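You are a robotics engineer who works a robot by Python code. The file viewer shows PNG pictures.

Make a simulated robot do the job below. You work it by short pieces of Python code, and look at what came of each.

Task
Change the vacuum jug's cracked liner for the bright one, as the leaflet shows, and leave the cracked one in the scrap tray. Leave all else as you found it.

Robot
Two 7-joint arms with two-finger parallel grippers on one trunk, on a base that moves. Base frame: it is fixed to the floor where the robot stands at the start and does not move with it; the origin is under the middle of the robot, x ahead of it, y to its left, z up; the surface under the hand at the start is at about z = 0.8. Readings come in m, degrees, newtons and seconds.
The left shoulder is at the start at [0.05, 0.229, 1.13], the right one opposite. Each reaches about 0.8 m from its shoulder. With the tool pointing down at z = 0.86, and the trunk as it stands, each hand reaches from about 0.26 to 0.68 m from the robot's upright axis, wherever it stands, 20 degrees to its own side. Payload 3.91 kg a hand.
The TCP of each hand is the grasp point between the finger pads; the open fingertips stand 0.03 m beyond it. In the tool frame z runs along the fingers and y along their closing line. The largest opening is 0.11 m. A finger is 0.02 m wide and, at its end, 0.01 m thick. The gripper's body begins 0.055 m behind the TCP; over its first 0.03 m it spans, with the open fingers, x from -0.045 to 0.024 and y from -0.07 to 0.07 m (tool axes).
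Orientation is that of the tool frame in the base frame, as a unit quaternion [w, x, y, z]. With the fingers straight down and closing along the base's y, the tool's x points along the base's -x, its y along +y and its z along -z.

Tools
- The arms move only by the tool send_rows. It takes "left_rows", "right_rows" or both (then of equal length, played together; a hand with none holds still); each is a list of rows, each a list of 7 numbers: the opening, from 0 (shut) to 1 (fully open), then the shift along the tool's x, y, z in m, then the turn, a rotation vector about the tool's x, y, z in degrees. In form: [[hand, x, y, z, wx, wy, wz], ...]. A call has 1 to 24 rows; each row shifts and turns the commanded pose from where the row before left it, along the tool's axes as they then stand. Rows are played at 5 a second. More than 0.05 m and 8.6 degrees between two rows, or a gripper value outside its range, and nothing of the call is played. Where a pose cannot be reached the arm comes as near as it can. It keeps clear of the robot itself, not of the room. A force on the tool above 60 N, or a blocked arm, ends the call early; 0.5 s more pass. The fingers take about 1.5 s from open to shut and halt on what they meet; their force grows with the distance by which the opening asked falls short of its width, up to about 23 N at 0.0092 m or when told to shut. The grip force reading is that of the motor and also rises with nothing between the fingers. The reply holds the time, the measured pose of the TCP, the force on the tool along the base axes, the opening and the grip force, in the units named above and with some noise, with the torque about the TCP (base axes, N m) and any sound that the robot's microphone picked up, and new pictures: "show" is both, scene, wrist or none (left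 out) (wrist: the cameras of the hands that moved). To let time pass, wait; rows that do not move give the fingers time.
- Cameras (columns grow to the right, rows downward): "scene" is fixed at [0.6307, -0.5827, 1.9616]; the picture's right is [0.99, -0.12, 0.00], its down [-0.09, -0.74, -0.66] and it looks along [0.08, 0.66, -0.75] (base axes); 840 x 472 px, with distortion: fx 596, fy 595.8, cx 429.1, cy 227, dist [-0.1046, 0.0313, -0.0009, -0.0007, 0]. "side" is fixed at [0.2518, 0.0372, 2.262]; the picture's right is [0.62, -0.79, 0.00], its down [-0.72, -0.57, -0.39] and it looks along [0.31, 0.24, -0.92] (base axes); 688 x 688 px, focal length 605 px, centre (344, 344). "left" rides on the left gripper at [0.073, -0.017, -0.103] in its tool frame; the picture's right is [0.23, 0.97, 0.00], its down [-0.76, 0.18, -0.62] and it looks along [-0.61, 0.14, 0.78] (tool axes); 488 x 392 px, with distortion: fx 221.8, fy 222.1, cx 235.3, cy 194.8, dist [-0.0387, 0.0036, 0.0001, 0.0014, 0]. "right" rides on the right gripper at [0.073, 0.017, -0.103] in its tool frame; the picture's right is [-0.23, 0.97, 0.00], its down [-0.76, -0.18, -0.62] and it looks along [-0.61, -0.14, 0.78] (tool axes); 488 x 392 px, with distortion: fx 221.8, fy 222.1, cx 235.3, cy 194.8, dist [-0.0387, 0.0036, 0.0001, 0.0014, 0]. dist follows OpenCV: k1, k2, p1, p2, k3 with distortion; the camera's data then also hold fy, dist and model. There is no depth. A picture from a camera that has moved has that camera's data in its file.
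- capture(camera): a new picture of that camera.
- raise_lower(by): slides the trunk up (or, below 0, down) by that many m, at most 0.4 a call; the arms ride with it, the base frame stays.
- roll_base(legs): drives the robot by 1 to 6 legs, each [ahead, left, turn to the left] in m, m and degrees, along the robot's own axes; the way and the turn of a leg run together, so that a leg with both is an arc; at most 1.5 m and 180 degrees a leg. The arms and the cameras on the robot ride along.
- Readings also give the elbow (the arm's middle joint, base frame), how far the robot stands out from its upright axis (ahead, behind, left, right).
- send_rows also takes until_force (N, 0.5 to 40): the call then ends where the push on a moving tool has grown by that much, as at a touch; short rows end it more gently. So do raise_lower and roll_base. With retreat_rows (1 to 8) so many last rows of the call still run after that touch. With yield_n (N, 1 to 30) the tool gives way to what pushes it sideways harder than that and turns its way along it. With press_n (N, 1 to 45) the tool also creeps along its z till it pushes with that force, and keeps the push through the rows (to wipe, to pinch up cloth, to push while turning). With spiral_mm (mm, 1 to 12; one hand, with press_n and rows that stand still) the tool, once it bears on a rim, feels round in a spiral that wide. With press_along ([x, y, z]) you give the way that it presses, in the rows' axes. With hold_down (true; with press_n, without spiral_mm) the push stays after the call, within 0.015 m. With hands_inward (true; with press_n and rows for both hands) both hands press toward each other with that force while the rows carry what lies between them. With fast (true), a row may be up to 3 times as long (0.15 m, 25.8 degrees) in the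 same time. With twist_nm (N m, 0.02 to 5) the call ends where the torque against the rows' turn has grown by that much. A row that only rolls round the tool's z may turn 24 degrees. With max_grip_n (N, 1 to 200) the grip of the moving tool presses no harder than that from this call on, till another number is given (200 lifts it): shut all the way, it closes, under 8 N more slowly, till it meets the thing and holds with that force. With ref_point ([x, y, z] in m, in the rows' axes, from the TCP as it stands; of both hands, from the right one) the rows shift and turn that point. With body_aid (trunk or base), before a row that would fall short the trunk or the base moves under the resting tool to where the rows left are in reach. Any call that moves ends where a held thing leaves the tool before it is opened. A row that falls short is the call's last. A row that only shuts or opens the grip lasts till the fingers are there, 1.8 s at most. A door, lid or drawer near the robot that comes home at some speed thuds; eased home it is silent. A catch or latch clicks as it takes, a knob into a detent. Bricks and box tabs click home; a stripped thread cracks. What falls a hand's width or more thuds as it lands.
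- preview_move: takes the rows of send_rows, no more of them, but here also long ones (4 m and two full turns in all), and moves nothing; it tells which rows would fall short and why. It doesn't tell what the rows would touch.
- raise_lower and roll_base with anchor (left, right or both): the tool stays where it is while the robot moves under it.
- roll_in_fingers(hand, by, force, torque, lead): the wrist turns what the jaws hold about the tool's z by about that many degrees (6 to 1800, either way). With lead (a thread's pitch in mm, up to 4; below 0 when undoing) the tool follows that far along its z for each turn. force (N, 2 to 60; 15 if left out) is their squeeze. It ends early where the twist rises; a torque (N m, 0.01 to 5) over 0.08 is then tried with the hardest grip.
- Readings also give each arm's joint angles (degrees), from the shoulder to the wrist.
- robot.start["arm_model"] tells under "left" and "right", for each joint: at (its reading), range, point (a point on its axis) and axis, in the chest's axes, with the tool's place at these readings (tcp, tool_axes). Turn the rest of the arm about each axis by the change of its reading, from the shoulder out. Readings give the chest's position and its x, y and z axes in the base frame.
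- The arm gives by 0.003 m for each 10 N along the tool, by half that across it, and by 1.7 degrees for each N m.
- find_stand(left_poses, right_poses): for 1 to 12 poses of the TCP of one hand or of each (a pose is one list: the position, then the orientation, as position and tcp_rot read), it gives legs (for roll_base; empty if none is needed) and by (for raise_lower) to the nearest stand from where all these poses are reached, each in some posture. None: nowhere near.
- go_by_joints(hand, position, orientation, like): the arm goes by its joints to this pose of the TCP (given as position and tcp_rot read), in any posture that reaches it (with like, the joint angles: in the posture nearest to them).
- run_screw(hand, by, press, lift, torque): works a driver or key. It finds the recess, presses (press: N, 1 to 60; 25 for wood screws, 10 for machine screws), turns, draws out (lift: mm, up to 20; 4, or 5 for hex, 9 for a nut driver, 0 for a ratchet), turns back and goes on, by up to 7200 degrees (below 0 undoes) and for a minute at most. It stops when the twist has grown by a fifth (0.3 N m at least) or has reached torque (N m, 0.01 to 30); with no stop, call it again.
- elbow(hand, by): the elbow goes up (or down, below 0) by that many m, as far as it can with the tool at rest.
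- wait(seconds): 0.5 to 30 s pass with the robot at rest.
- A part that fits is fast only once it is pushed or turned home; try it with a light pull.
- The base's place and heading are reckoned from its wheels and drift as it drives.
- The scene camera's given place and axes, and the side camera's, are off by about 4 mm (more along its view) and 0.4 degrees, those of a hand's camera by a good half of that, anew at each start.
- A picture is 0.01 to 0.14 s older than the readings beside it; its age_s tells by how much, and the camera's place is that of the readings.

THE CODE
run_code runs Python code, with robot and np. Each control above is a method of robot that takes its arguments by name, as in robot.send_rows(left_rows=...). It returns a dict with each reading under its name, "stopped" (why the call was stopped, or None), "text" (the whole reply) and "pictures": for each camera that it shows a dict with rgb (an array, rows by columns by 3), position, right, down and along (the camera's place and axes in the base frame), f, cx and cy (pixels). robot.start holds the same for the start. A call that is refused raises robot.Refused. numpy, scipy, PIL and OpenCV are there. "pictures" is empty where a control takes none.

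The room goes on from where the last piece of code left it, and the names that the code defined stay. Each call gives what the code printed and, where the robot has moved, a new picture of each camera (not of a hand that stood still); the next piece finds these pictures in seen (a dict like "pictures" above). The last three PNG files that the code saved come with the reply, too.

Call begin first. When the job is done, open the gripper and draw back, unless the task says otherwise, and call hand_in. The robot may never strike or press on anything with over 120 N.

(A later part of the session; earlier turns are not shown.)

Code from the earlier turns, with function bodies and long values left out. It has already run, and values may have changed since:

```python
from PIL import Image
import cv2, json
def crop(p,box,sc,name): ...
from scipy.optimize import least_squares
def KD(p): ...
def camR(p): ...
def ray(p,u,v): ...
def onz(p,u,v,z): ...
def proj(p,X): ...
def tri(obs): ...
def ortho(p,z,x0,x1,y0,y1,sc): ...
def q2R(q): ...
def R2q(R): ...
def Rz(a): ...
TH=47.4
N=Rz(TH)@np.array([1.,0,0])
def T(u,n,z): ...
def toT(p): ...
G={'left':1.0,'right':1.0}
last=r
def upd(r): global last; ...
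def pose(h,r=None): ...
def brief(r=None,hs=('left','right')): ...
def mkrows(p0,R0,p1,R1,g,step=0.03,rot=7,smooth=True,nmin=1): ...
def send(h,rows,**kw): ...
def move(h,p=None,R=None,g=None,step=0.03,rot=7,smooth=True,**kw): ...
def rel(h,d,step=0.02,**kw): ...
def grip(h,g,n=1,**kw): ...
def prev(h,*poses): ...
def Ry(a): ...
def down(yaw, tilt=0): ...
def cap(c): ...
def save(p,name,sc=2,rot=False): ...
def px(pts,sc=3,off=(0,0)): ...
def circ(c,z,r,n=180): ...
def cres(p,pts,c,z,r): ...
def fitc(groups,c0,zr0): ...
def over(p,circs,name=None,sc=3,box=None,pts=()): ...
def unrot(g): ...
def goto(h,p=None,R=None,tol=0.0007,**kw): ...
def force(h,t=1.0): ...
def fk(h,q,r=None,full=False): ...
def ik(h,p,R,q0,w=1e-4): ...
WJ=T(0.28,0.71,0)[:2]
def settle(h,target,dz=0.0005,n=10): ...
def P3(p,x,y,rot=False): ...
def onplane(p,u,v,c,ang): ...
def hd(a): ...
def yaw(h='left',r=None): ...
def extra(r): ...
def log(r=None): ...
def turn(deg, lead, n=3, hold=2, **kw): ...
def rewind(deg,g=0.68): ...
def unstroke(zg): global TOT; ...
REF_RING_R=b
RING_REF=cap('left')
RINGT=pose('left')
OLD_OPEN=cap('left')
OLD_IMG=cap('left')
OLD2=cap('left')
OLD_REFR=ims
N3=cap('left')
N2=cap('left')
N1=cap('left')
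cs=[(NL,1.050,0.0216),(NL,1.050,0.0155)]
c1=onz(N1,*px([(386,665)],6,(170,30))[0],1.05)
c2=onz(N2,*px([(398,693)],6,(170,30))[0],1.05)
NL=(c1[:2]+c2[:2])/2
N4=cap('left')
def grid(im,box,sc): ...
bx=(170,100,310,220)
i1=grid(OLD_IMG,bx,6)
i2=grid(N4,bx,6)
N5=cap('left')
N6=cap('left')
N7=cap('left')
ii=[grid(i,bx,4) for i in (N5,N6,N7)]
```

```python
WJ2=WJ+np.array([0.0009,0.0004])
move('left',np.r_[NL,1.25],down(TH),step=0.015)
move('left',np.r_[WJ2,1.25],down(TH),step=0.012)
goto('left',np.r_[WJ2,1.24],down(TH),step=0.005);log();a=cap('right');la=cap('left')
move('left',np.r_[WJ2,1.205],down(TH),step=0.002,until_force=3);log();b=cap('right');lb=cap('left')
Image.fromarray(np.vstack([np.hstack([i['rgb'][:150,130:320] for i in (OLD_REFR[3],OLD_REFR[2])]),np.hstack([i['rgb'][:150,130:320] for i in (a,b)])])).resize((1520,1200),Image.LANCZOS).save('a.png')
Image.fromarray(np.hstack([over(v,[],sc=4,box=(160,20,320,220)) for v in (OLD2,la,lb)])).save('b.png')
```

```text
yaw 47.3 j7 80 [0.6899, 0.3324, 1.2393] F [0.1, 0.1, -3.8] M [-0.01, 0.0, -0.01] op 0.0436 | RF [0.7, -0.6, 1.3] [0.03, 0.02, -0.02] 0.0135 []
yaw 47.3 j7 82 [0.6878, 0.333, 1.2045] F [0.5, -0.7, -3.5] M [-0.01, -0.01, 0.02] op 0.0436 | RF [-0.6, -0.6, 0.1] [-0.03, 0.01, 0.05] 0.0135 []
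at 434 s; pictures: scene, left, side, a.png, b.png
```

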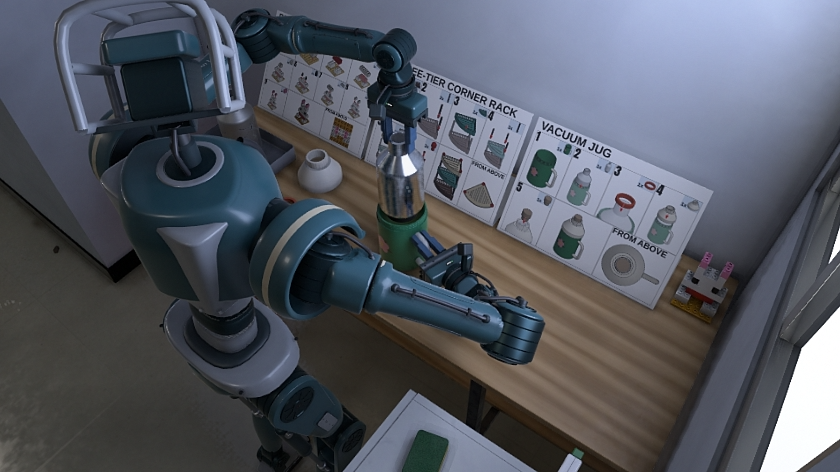

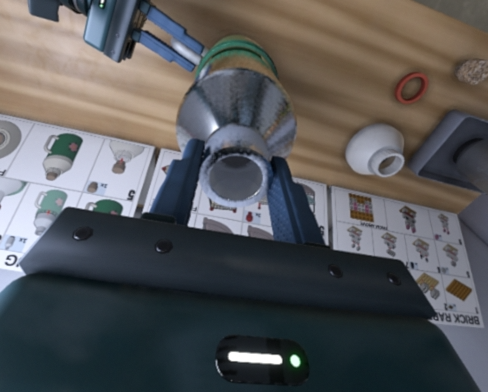

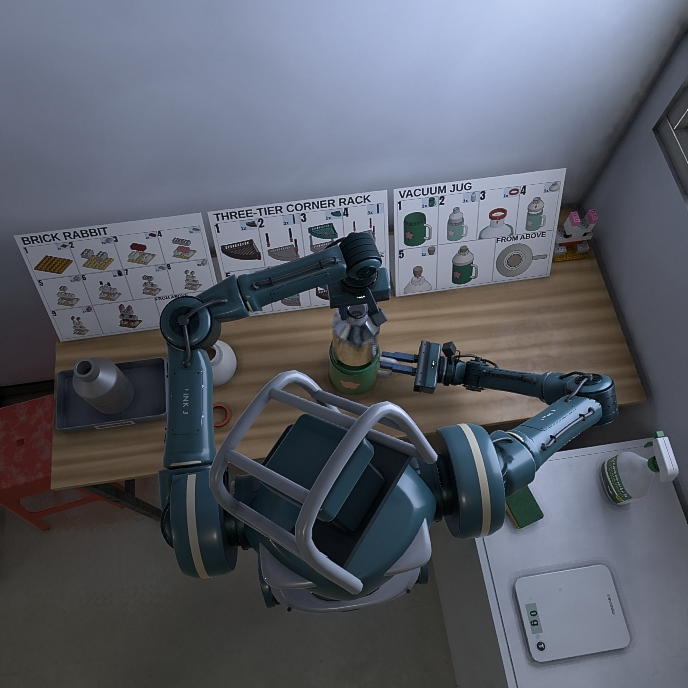

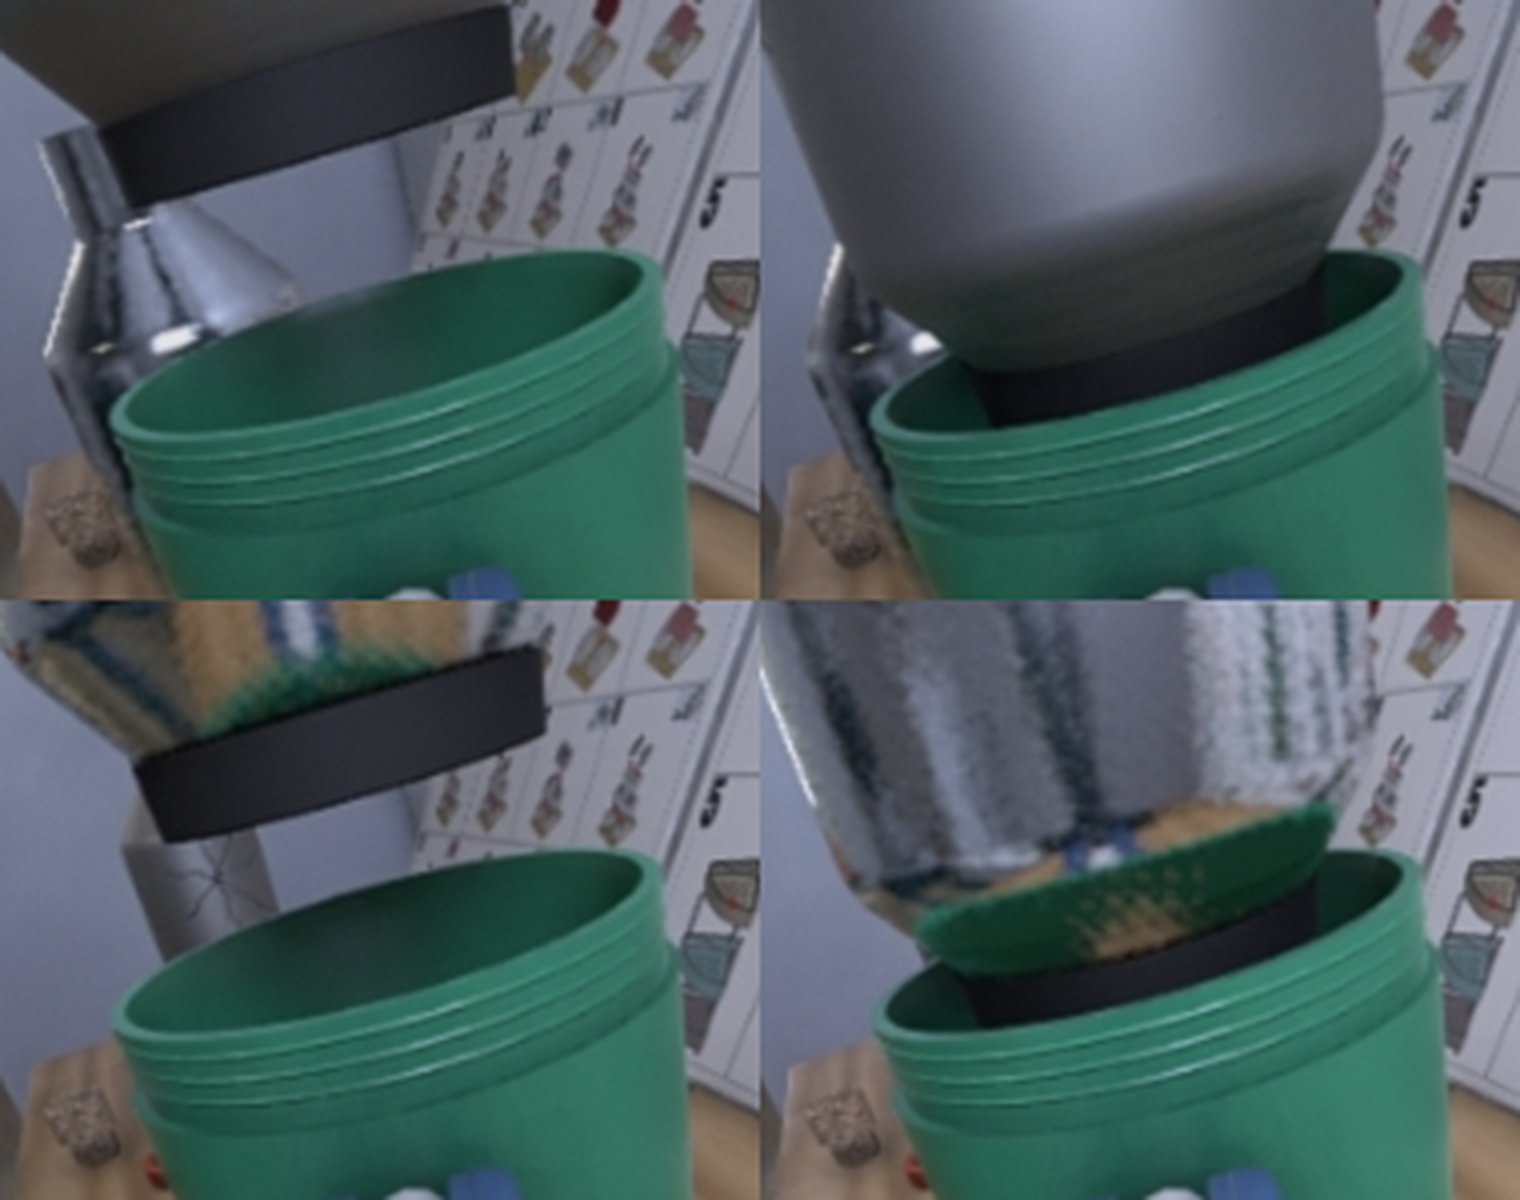

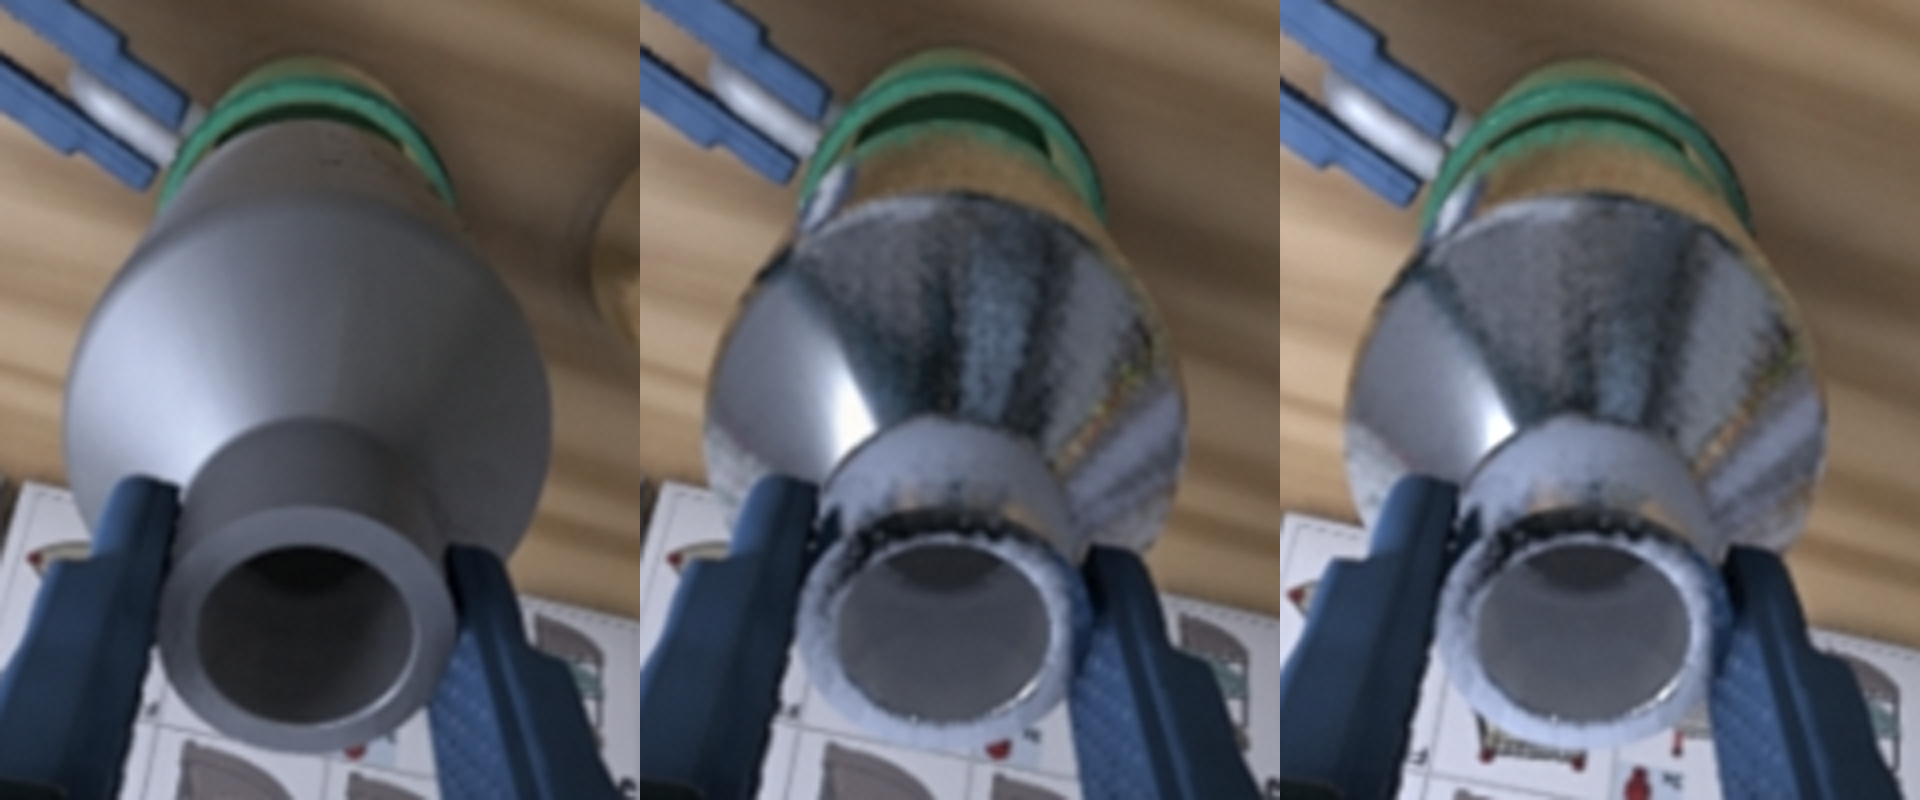

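```python
for z in (1.18,1.14,1.10,1.072):
    move('left',np.r_[WJ2,z],down(TH),step=0.002,until_force=3);log()
    if last['stopped']: break
if not last['stopped']:
    rel('left',[0,0,-0.018],step=0.001,smooth=False,until_force=3);log()
print(force('left'))
b=cap('right');lb=cap('left')
Image.fromarray(np.hstack([i['rgb'][:150,130:320] for i in (REF_RING_R,b)])).resize((1520,600),Image.LANCZOS).save('a.png')
Image.fromarray(np.hstack([over(v,[],sc=4,box=(160,20,320,220)) for v in (OLD_IMG,lb)])).save('b.png')
```

```text
yaw 47.8 j7 83 [0.6854, 0.3319, 1.1815] F [0.4, 0.0, -3.7] M [-0.02, 0.01, -0.02] op 0.0436 | RF [-0.7, -0.2, 0.5] [0.01, 0.03, 0.01] 0.0135 []
yaw 47.3 j7 83 [0.687, 0.3344, 1.1381] F [0.0, -1.3, -3.0] M [-0.18, -0.02, -0.04] op 0.0436 | RF [-0.6, 0.1, 0.7] [0.0, 0.0, -0.05] 0.0135 []
yaw 47.3 j7 83 [0.6894, 0.3349, 1.1004] F [-0.5, -0.6, -3.6] M [-0.04, 0.1, 0.0] op 0.0436 | RF [0.2, -0.3, 0.4] [-0.03, 0.02, -0.1] 0.0135 []
yaw 47.4 j7 84 [0.6886, 0.3311, 1.073] F [-0.4, 0.9, -3.3] M [0.11, 0.07, 0.02] op 0.0436 | RF [1.0, -0.8, 0.2] [0.0, -0.04, -0.04] 0.0135 []
STOP stopped in row 13 (left hand): the force on the tool changed by as much as was asked; the commanded pose now lies on the row's line, as far along as the tool got
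yaw 47.3 j7 84 [0.6877, 0.3341, 1.0624] F [0.3, 0.1, -4.1] M [-0.03, -0.02, -0.03] op 0.0436 | RF [1.3, -0.1, 0.8] [-0.01, -0.04, -0.03] 0.0135 ["stopped in row 13 (left hand): the force on the tool changed by as much as was asked; the commanded pose now lies on the row's line, as far along as the tool got"]
(array([-0.3,  0.3, -3.5]), array([-0.03,  0.04, -0.01]))
at 454 s; pictures: scene, left, side, a.png, b.png
```

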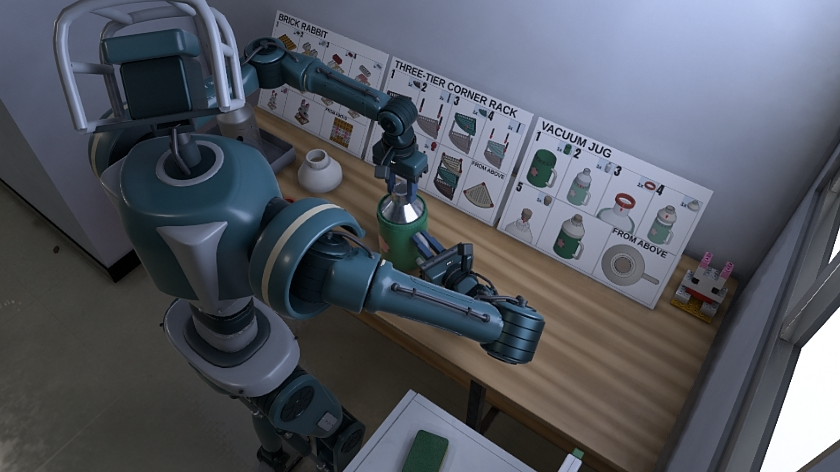

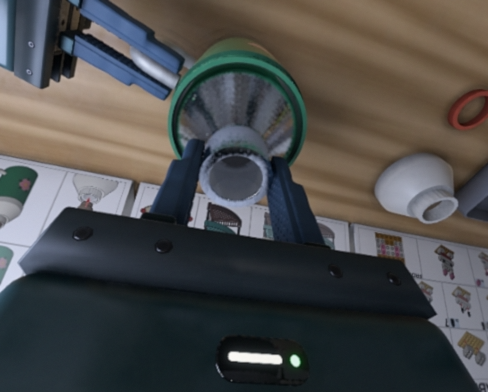

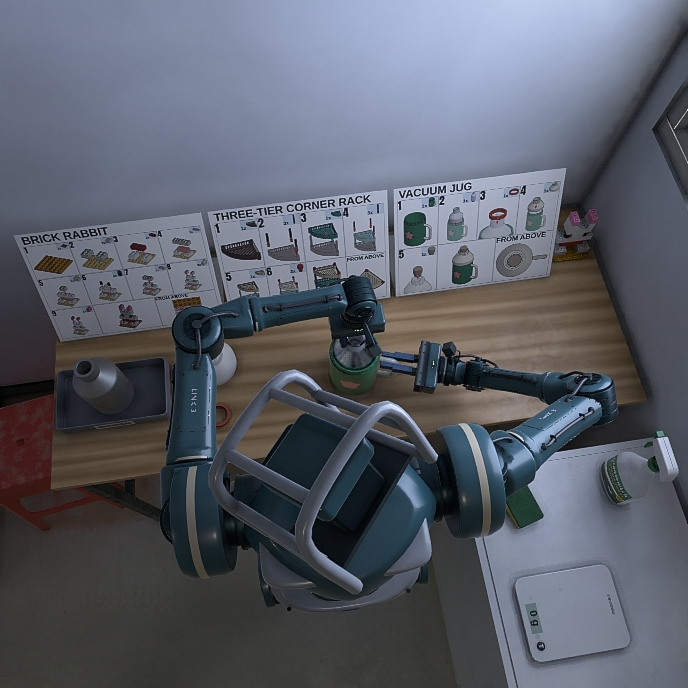

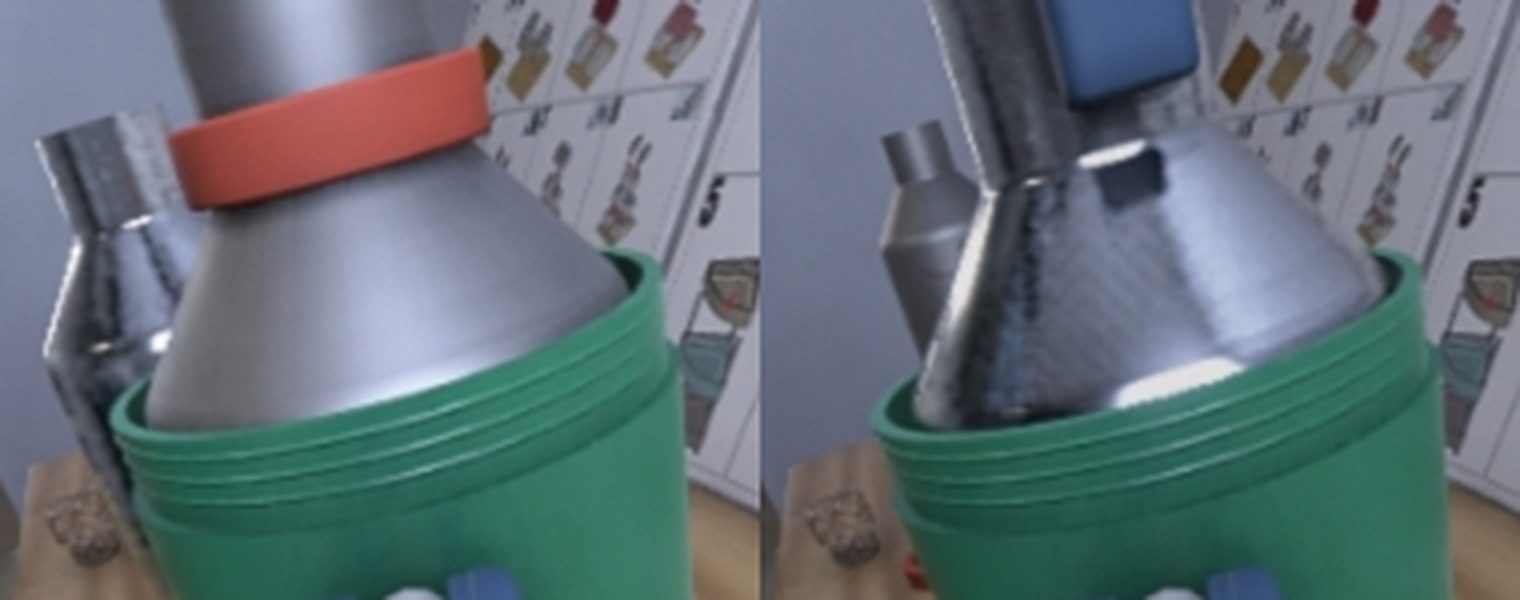

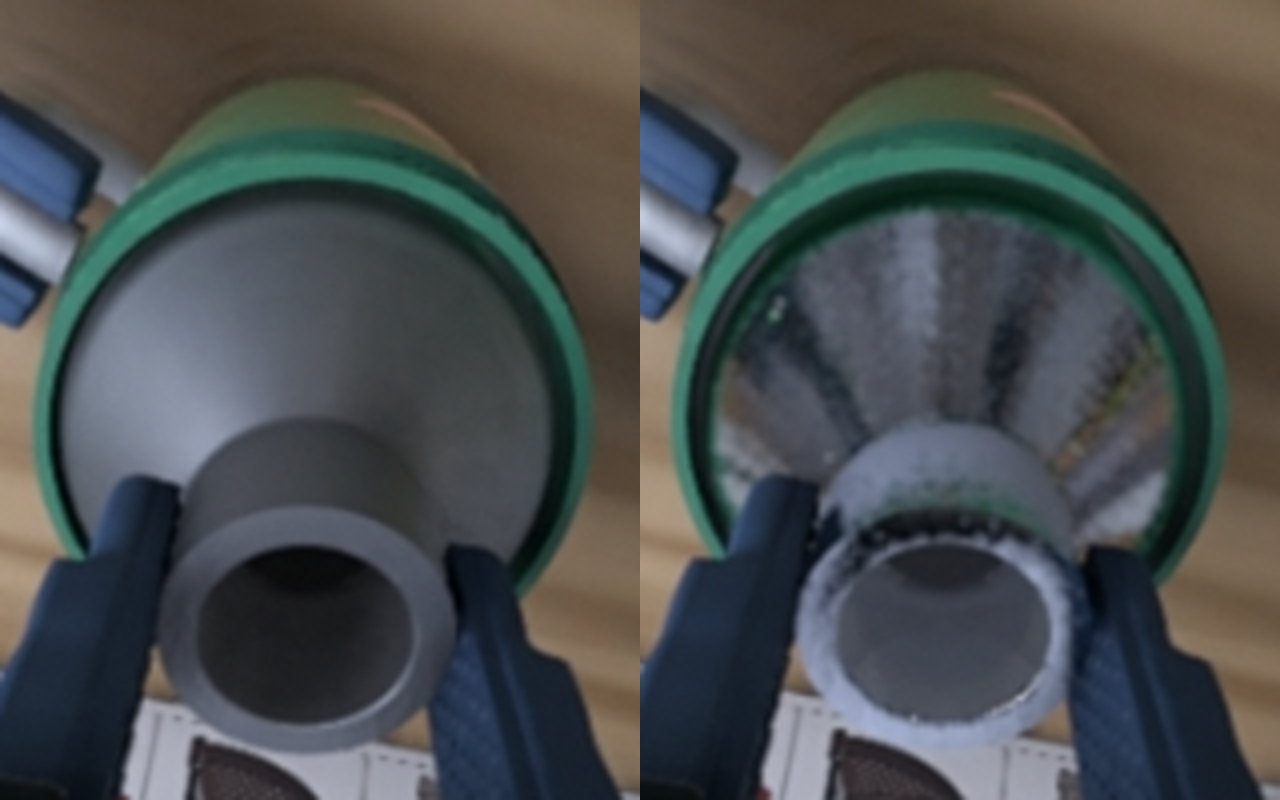

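```python
settle('left',-0.3,n=8);log()
grip('left',0.43);grip('left',0.62);log()
NEW_OPEN=cap('left')
rel('left',[0,0,0.05],step=0.012);W3=cap('left');b=cap('right');log()
Image.fromarray(np.hstack([i['rgb'][:150,130:320] for i in (REF_RING_R,b)])).resize((1520,600),Image.LANCZOS).save('a.png')
Image.fromarray(np.hstack([over(v,[],sc=4,box=(160,20,320,220)) for v in (OLD_OPEN,NEW_OPEN,W3)])).save('b.png')
move('left',np.r_[WJ,1.14],down(TH))
move('left',np.r_[RINGT[0][:2],1.12],down(TH),g=0.68)
goto('left',np.r_[RINGT[0][:2],0.92],down(TH));R1=cap('left');log()
over(R1,[(RINGT[0][:2],0.849,0.0283)],'c.png',sc=3);
```

```text
settled 3 [-0.8  0.8  2. ] [0.6876 0.333  1.0629]
yaw 47.3 j7 85 [0.6876, 0.333, 1.0629] F [-0.8, 0.8, 2.0] M [0.03, 0.0, 0.02] op 0.0436 | RF [1.6, -0.6, 0.2] [-0.03, -0.03, -0.02] 0.0135 []
yaw 47.3 j7 85 [0.6877, 0.3331, 1.063] F [1.1, -0.4, 0.0] M [-0.05, -0.01, -0.02] op 0.0689 | RF [0.2, 0.3, -0.4] [-0.03, 0.0, -0.04] 0.0135 []
yaw 47.3 j7 84 [0.6887, 0.3343, 1.1115] F [-0.3, 0.6, 0.2] M [0.01, 0.0, 0.0] op 0.0689 | RF [0.0, -0.2, 0.8] [0.01, 0.01, -0.01] 0.0135 []
yaw 47.3 j7 65 [0.3983, 0.5251, 0.9217] F [1.0, -0.1, -0.1] M [0.02, 0.0, 0.01] op 0.0748 | RF [0.1, -1.4, 0.3] [0.05, 0.02, 0.05] 0.0135 []
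at 469 s; pictures: scene, right, left, side, a.png, b.png, c.png
```

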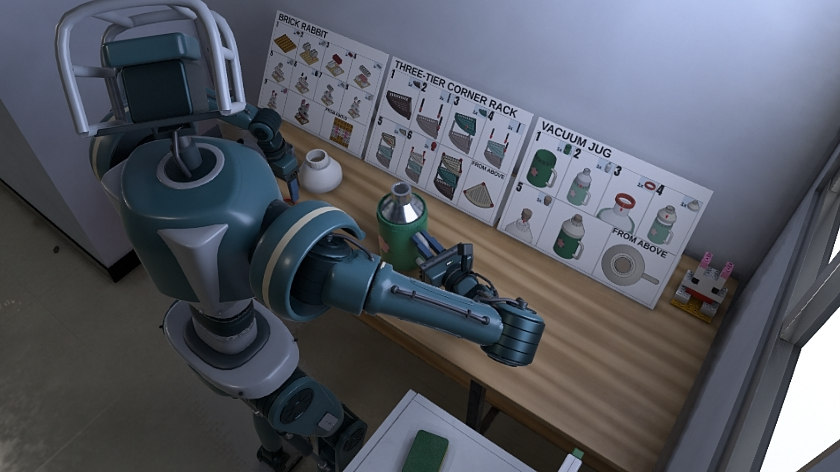

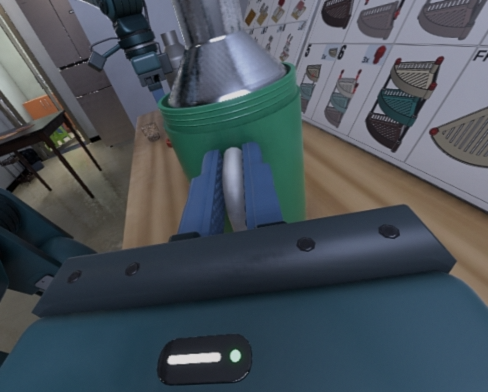

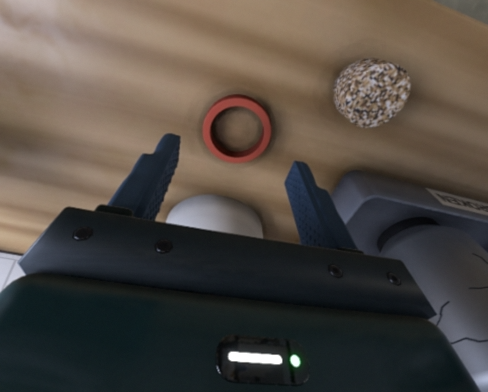

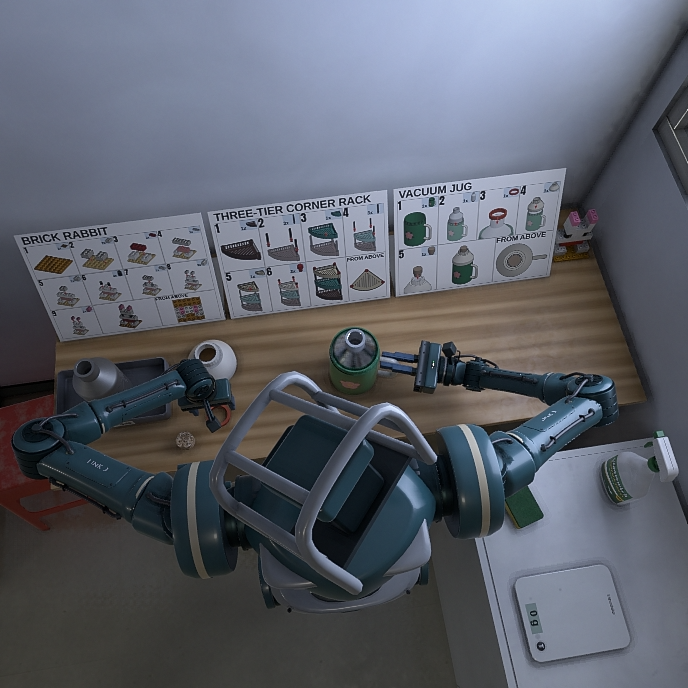

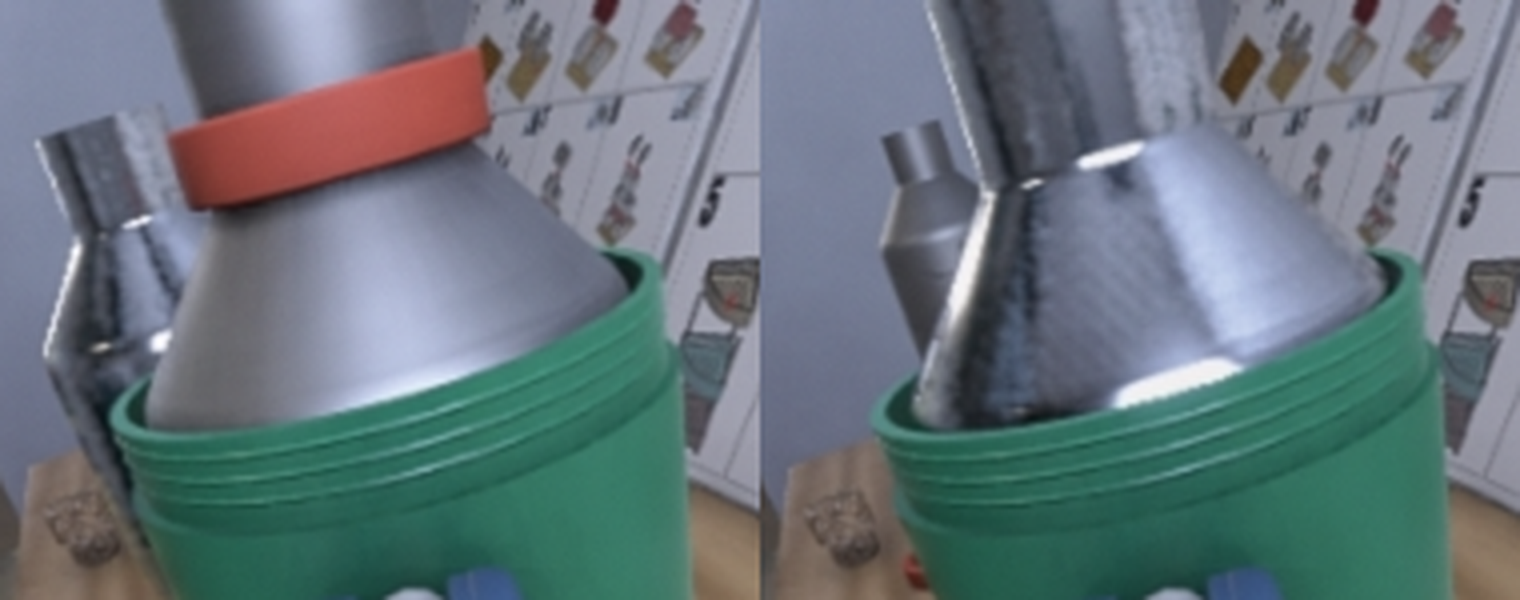

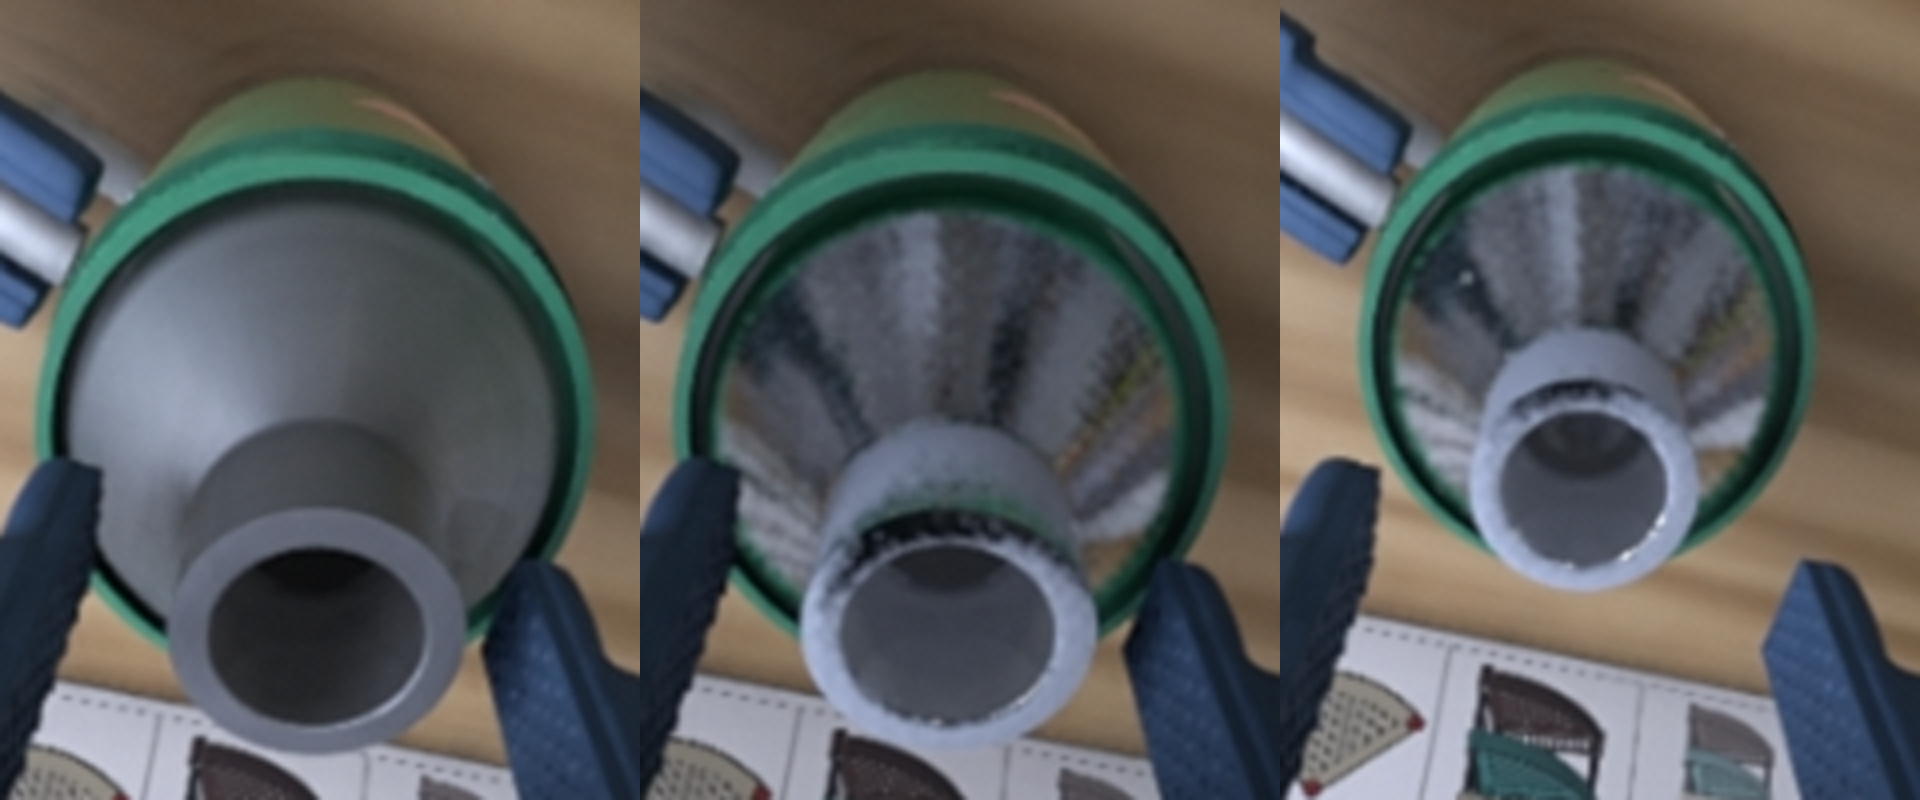

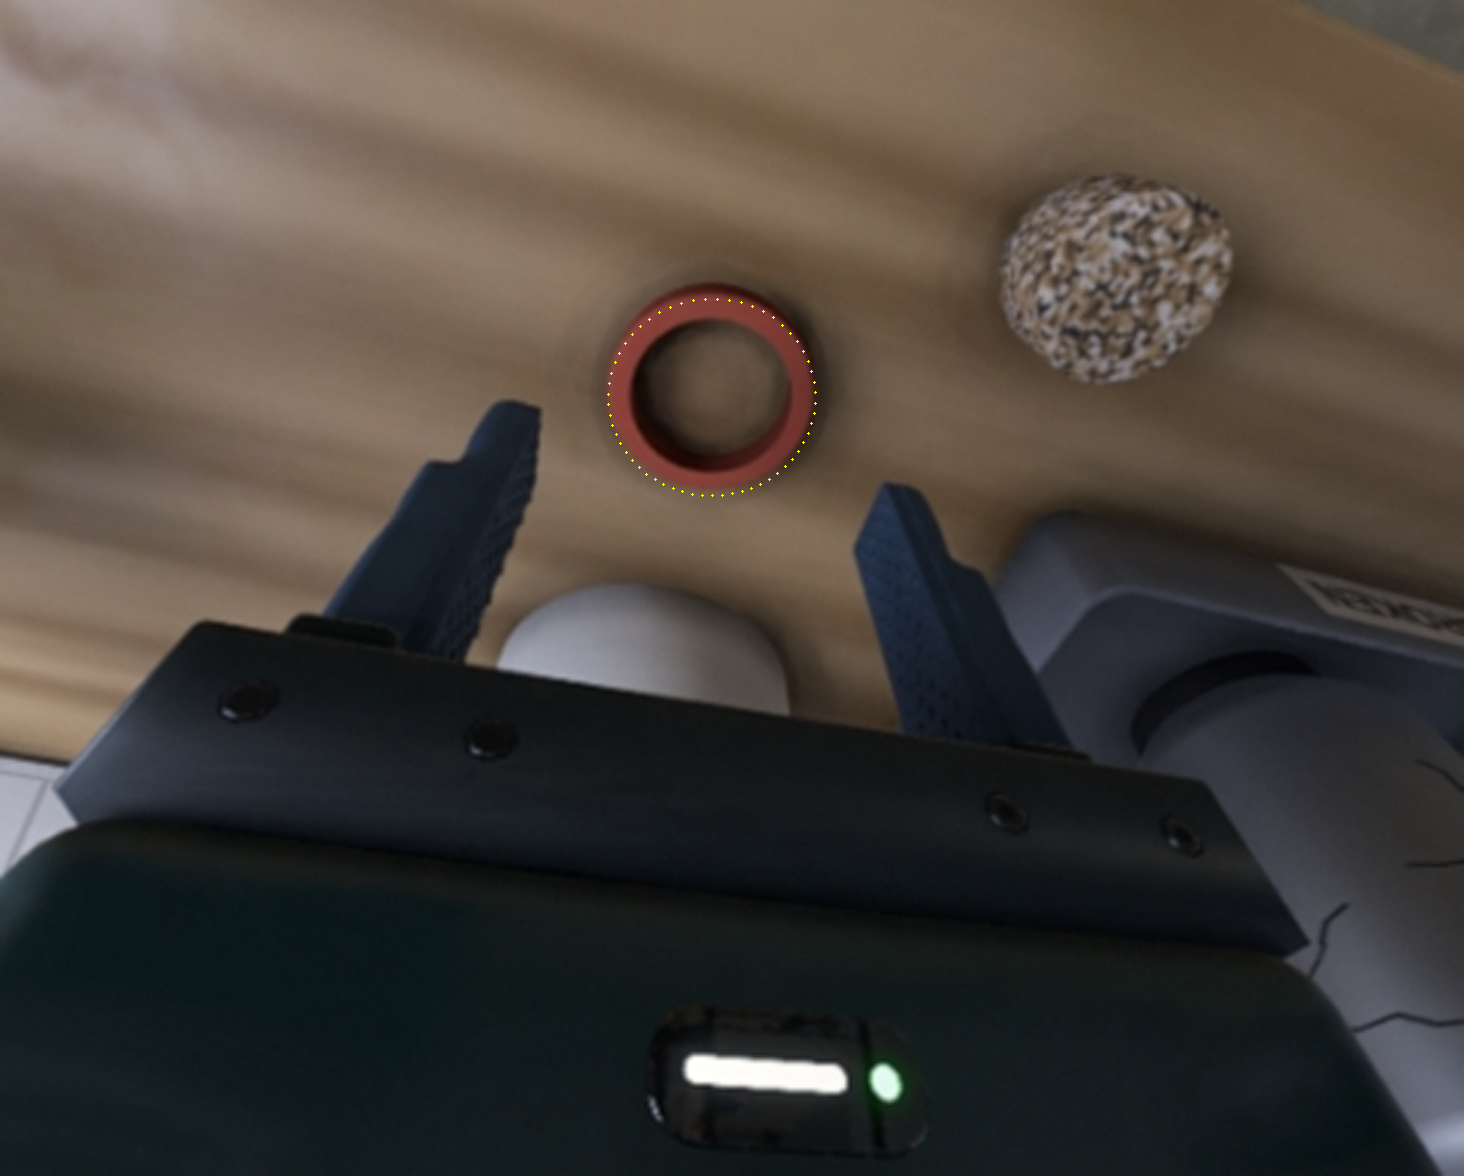

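```python
print(toT(last['left_elbow']))
RP=RINGT[0][:2]-N*0.0005
goto('left',np.r_[RP,0.875],down(TH),step=0.01)
move('left',np.r_[RP,0.8685],down(TH),step=0.002,until_force=3);log()
grip('left',0.58);grip('left',0,3,max_grip_n=10);log()
rel('left',[0,0,0.03],step=0.008);R2=cap('left');log()
def redfit(p,box=(170,95,310,220)):
    im=p['rgb'].astype(float);m=(im[...,0]>1.45*im[...,1])&(im[...,0]>45)&(im[...,1]<1.25*im[...,2])
    mm=np.zeros_like(m);mm[box[1]:box[3],box[0]:box[2]]=m[box[1]:box[3],box[0]:box[2]]
    ys,xs=np.nonzero(mm);return xs.min(),xs.max(),ys.min(),ys.max(),xs.mean().round(1),ys.mean().round(1)
print(redfit(RING_REF),redfit(R2))
Image.fromarray(np.hstack([over(v,[],sc=5,box=(160,80,320,220)) for v in (RING_REF,R2)])).save('a.png')
```

```text
[-0.3024  0.5221  1.2302]
Traceback (most recent call last):
  File "code53", line 3, in <module>
    RP=RINGT[0][:2]-N*0.0005
       ~~~~~~~~~~~~^~~~~~~~~
ValueError: operands could not be broadcast together with shapes (2,) (3,)
at 469 s; pictures: none, as the robot has not moved
```

```python
RP=RINGT[0][:2]-N[:2]*0.0005
goto('left',np.r_[RP,0.875],down(TH),step=0.01)
move('left',np.r_[RP,0.8685],down(TH),step=0.002,until_force=3);log()
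grip('left',0.58);grip('left',0,3,max_grip_n=10);log()
rel('left',[0,0,0.03],step=0.008);R2=cap('left');log()
def redfit(p,box=(170,95,310,220)):
    im=p['rgb'].astype(float);m=(im[...,0]>1.55*im[...,1])&(im[...,0]>45)&(im[...,1]<1.25*im[...,2])
    mm=np.zeros_like(m);mm[box[1]:box[3],box[0]:box[2]]=m[box[1]:box[3],box[0]:box[2]]
    ys,xs=np.nonzero(mm);return xs.min(),xs.max(),ys.min(),ys.max(),xs.mean().round(1),ys.mean().round(1)
print(redfit(RING_REF),redfit(R2))
Image.fromarray(np.hstack([over(v,[],sc=5,box=(160,80,320,220)) for v in (RING_REF,R2)])).save('a.png')
```

```text
yaw 47.5 j7 66 [0.399, 0.522, 0.8705] F [-0.4, -0.5, -0.1] M [-0.01, -0.01, 0.0] op 0.0748 | RF [0.3, -0.3, -0.2] [0.17, 0.08, -0.05] 0.0135 []
yaw 47.5 j7 66 [0.3989, 0.5218, 0.8706] F [-0.6, -0.3, -0.4] M [0.01, 0.02, 0.01] op 0.0561 | RF [-0.1, -1.0, 0.2] [0.11, 0.08, 0.03] 0.0135 []
yaw 47.5 j7 66 [0.4006, 0.5235, 0.8991] F [-0.9, 0.4, -0.8] M [-0.02, -0.02, 0.02] op 0.0561 | RF [-0.3, -0.3, 0.4] [0.03, 0.05, 0.07] 0.0135 []
(np.int64(191), np.int64(280), np.int64(117), np.int64(211), np.float64(239.3), np.float64(155.6)) (np.int64(194), np.int64(278), np.int64(119), np.int64(199), np.float64(239.1), np.float64(158.3))
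at 477 s; pictures: scene, right, left, side, a.png
```

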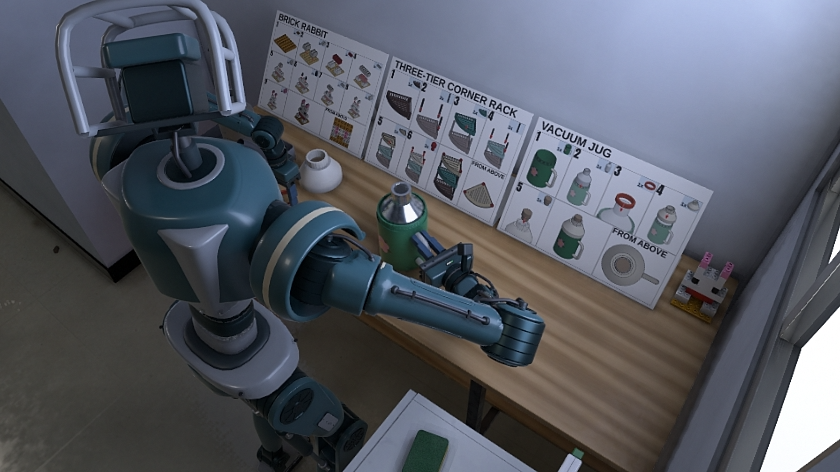

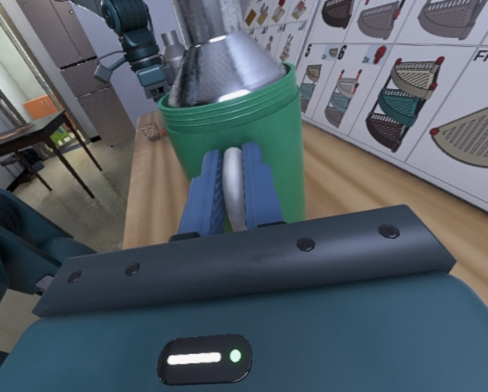

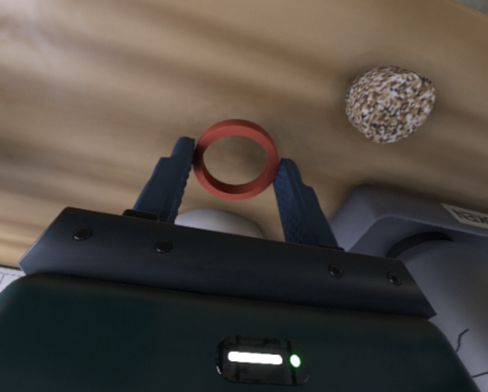

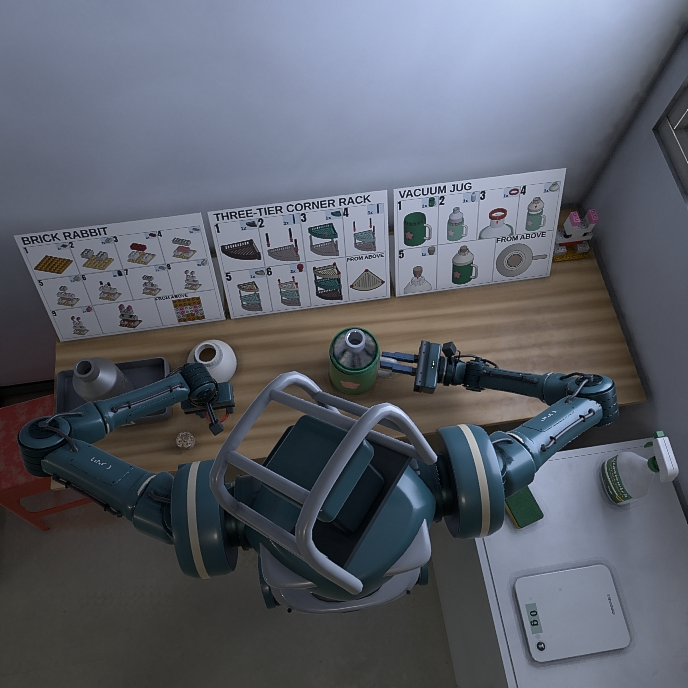

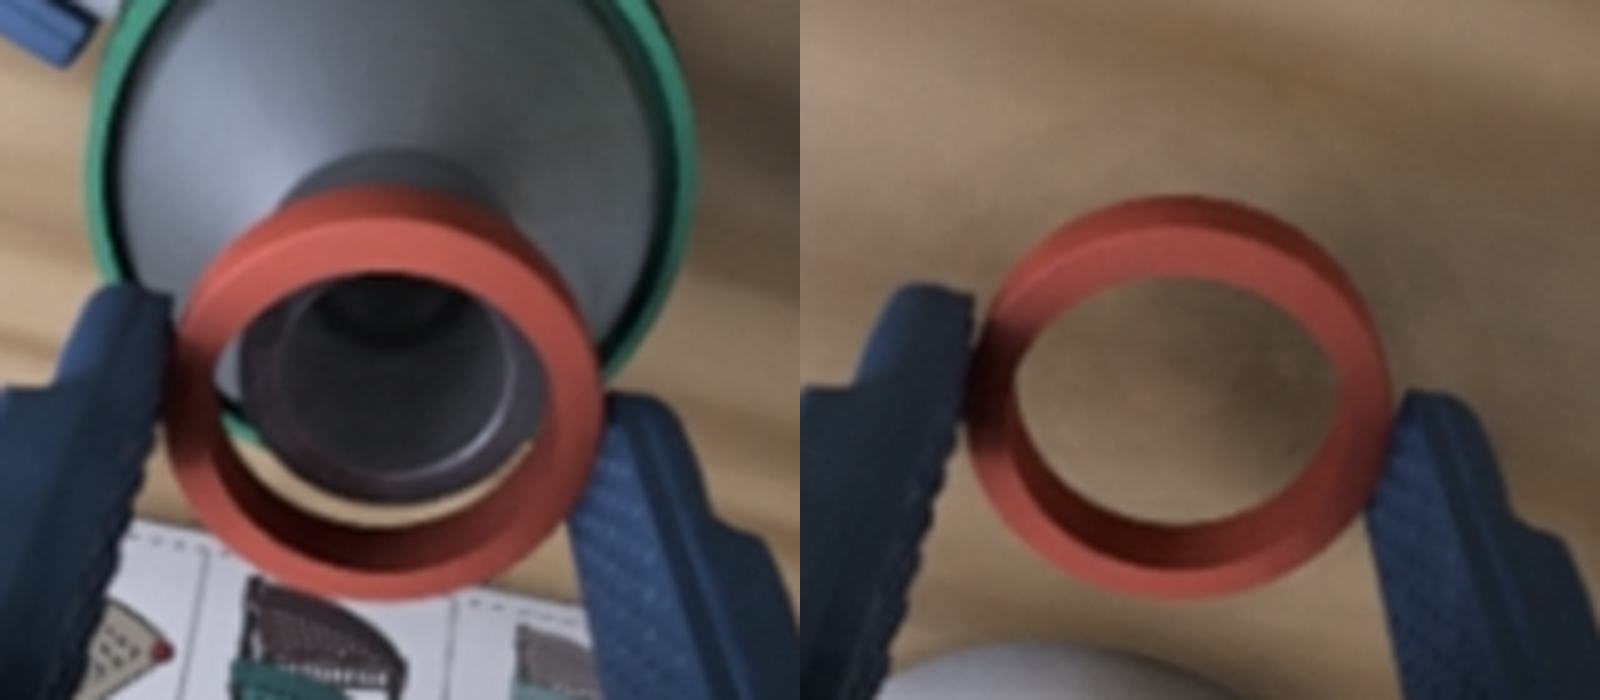

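```python
def incam(p,h='left',r=None):
    # copy of a picture with the camera given in the tool frame (z flipped so that 'up' is +z)
    P,R=pose(h,r);F=np.diag([1.,-1,-1]);q=dict(p)
    q['position']=F@R.T@(np.array(p['position'])-P)
    for k in ('right','down','along'): q[k]=F@R.T@np.array(p[k])
    return q
R2t=incam(R2)
CAMT={k:R2t[k] for k in ('position','right','down','along')};print(CAMT)
def tl(p): q=dict(p);q.update(CAMT);return q
def fit1(p,pts,c0,z,r,free='xy'):
    def f(x): return cres(p,pts,x[:2],x[2] if 'z' in free else z,x[-1] if 'r' in free else r)
    x0=list(c0)+([z] if 'z' in free else [])+([r] if 'r' in free else [])
    s_=least_squares(f,x0,x_scale=0.01);return s_.x,np.sqrt(np.mean(s_.fun**2))
o=px([(380,601),(167,410),(591,415),(380,226)],5,(160,80))
print(fit1(tl(R2),o,[0,0],-0.0216,0.0283,'xyz'),fit1(tl(R2),o,[0,0],-0.0216,0.0283,'xyr'))
o=px([(385,602),(166,410),(603,410),(385,218)],5,(160,80))
print(fit1(tl(RING_REF),o,[0,0],-0.0216,0.0283,'xyz'))
move('left',np.r_[RP,1.13],down(TH),step=0.025)
move('left',np.r_[WJ,1.13],down(TH))
goto('left',np.r_[WJ,1.096],down(TH),step=0.008);log();R3=cap('left')
Image.fromarray(np.hstack([over(v,[],sc=6,box=(170,80,310,220)) for v in (RING_REF,R3)])).save('a.png')
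```

```text
{'position': array([0.073 , 0.0153, 0.1024]), 'right': array([ 0.2262, -0.974 , -0.0003]), 'down': array([-0.7623, -0.1772,  0.6225]), 'along': array([-0.6063, -0.1406, -0.7827])}
(array([-0.0022, -0.0021, -0.0248]), np.float64(0.3723987040974684)) (array([-0.0003, -0.0017,  0.0276]), np.float64(0.3723987051811103))
(array([ 0.0001, -0.0023, -0.0217]), np.float64(0.2166337698039973))
yaw 47.1 j7 84 [0.6859, 0.3328, 1.096] F [0.2, 0.3, 0.1] M [0.01, 0.01, 0.03] op 0.0561 | RF [-0.3, 0.6, -0.2] [0.01, 0.01, -0.02] 0.0135 []
at 486 s; pictures: scene, left, side, a.png
```

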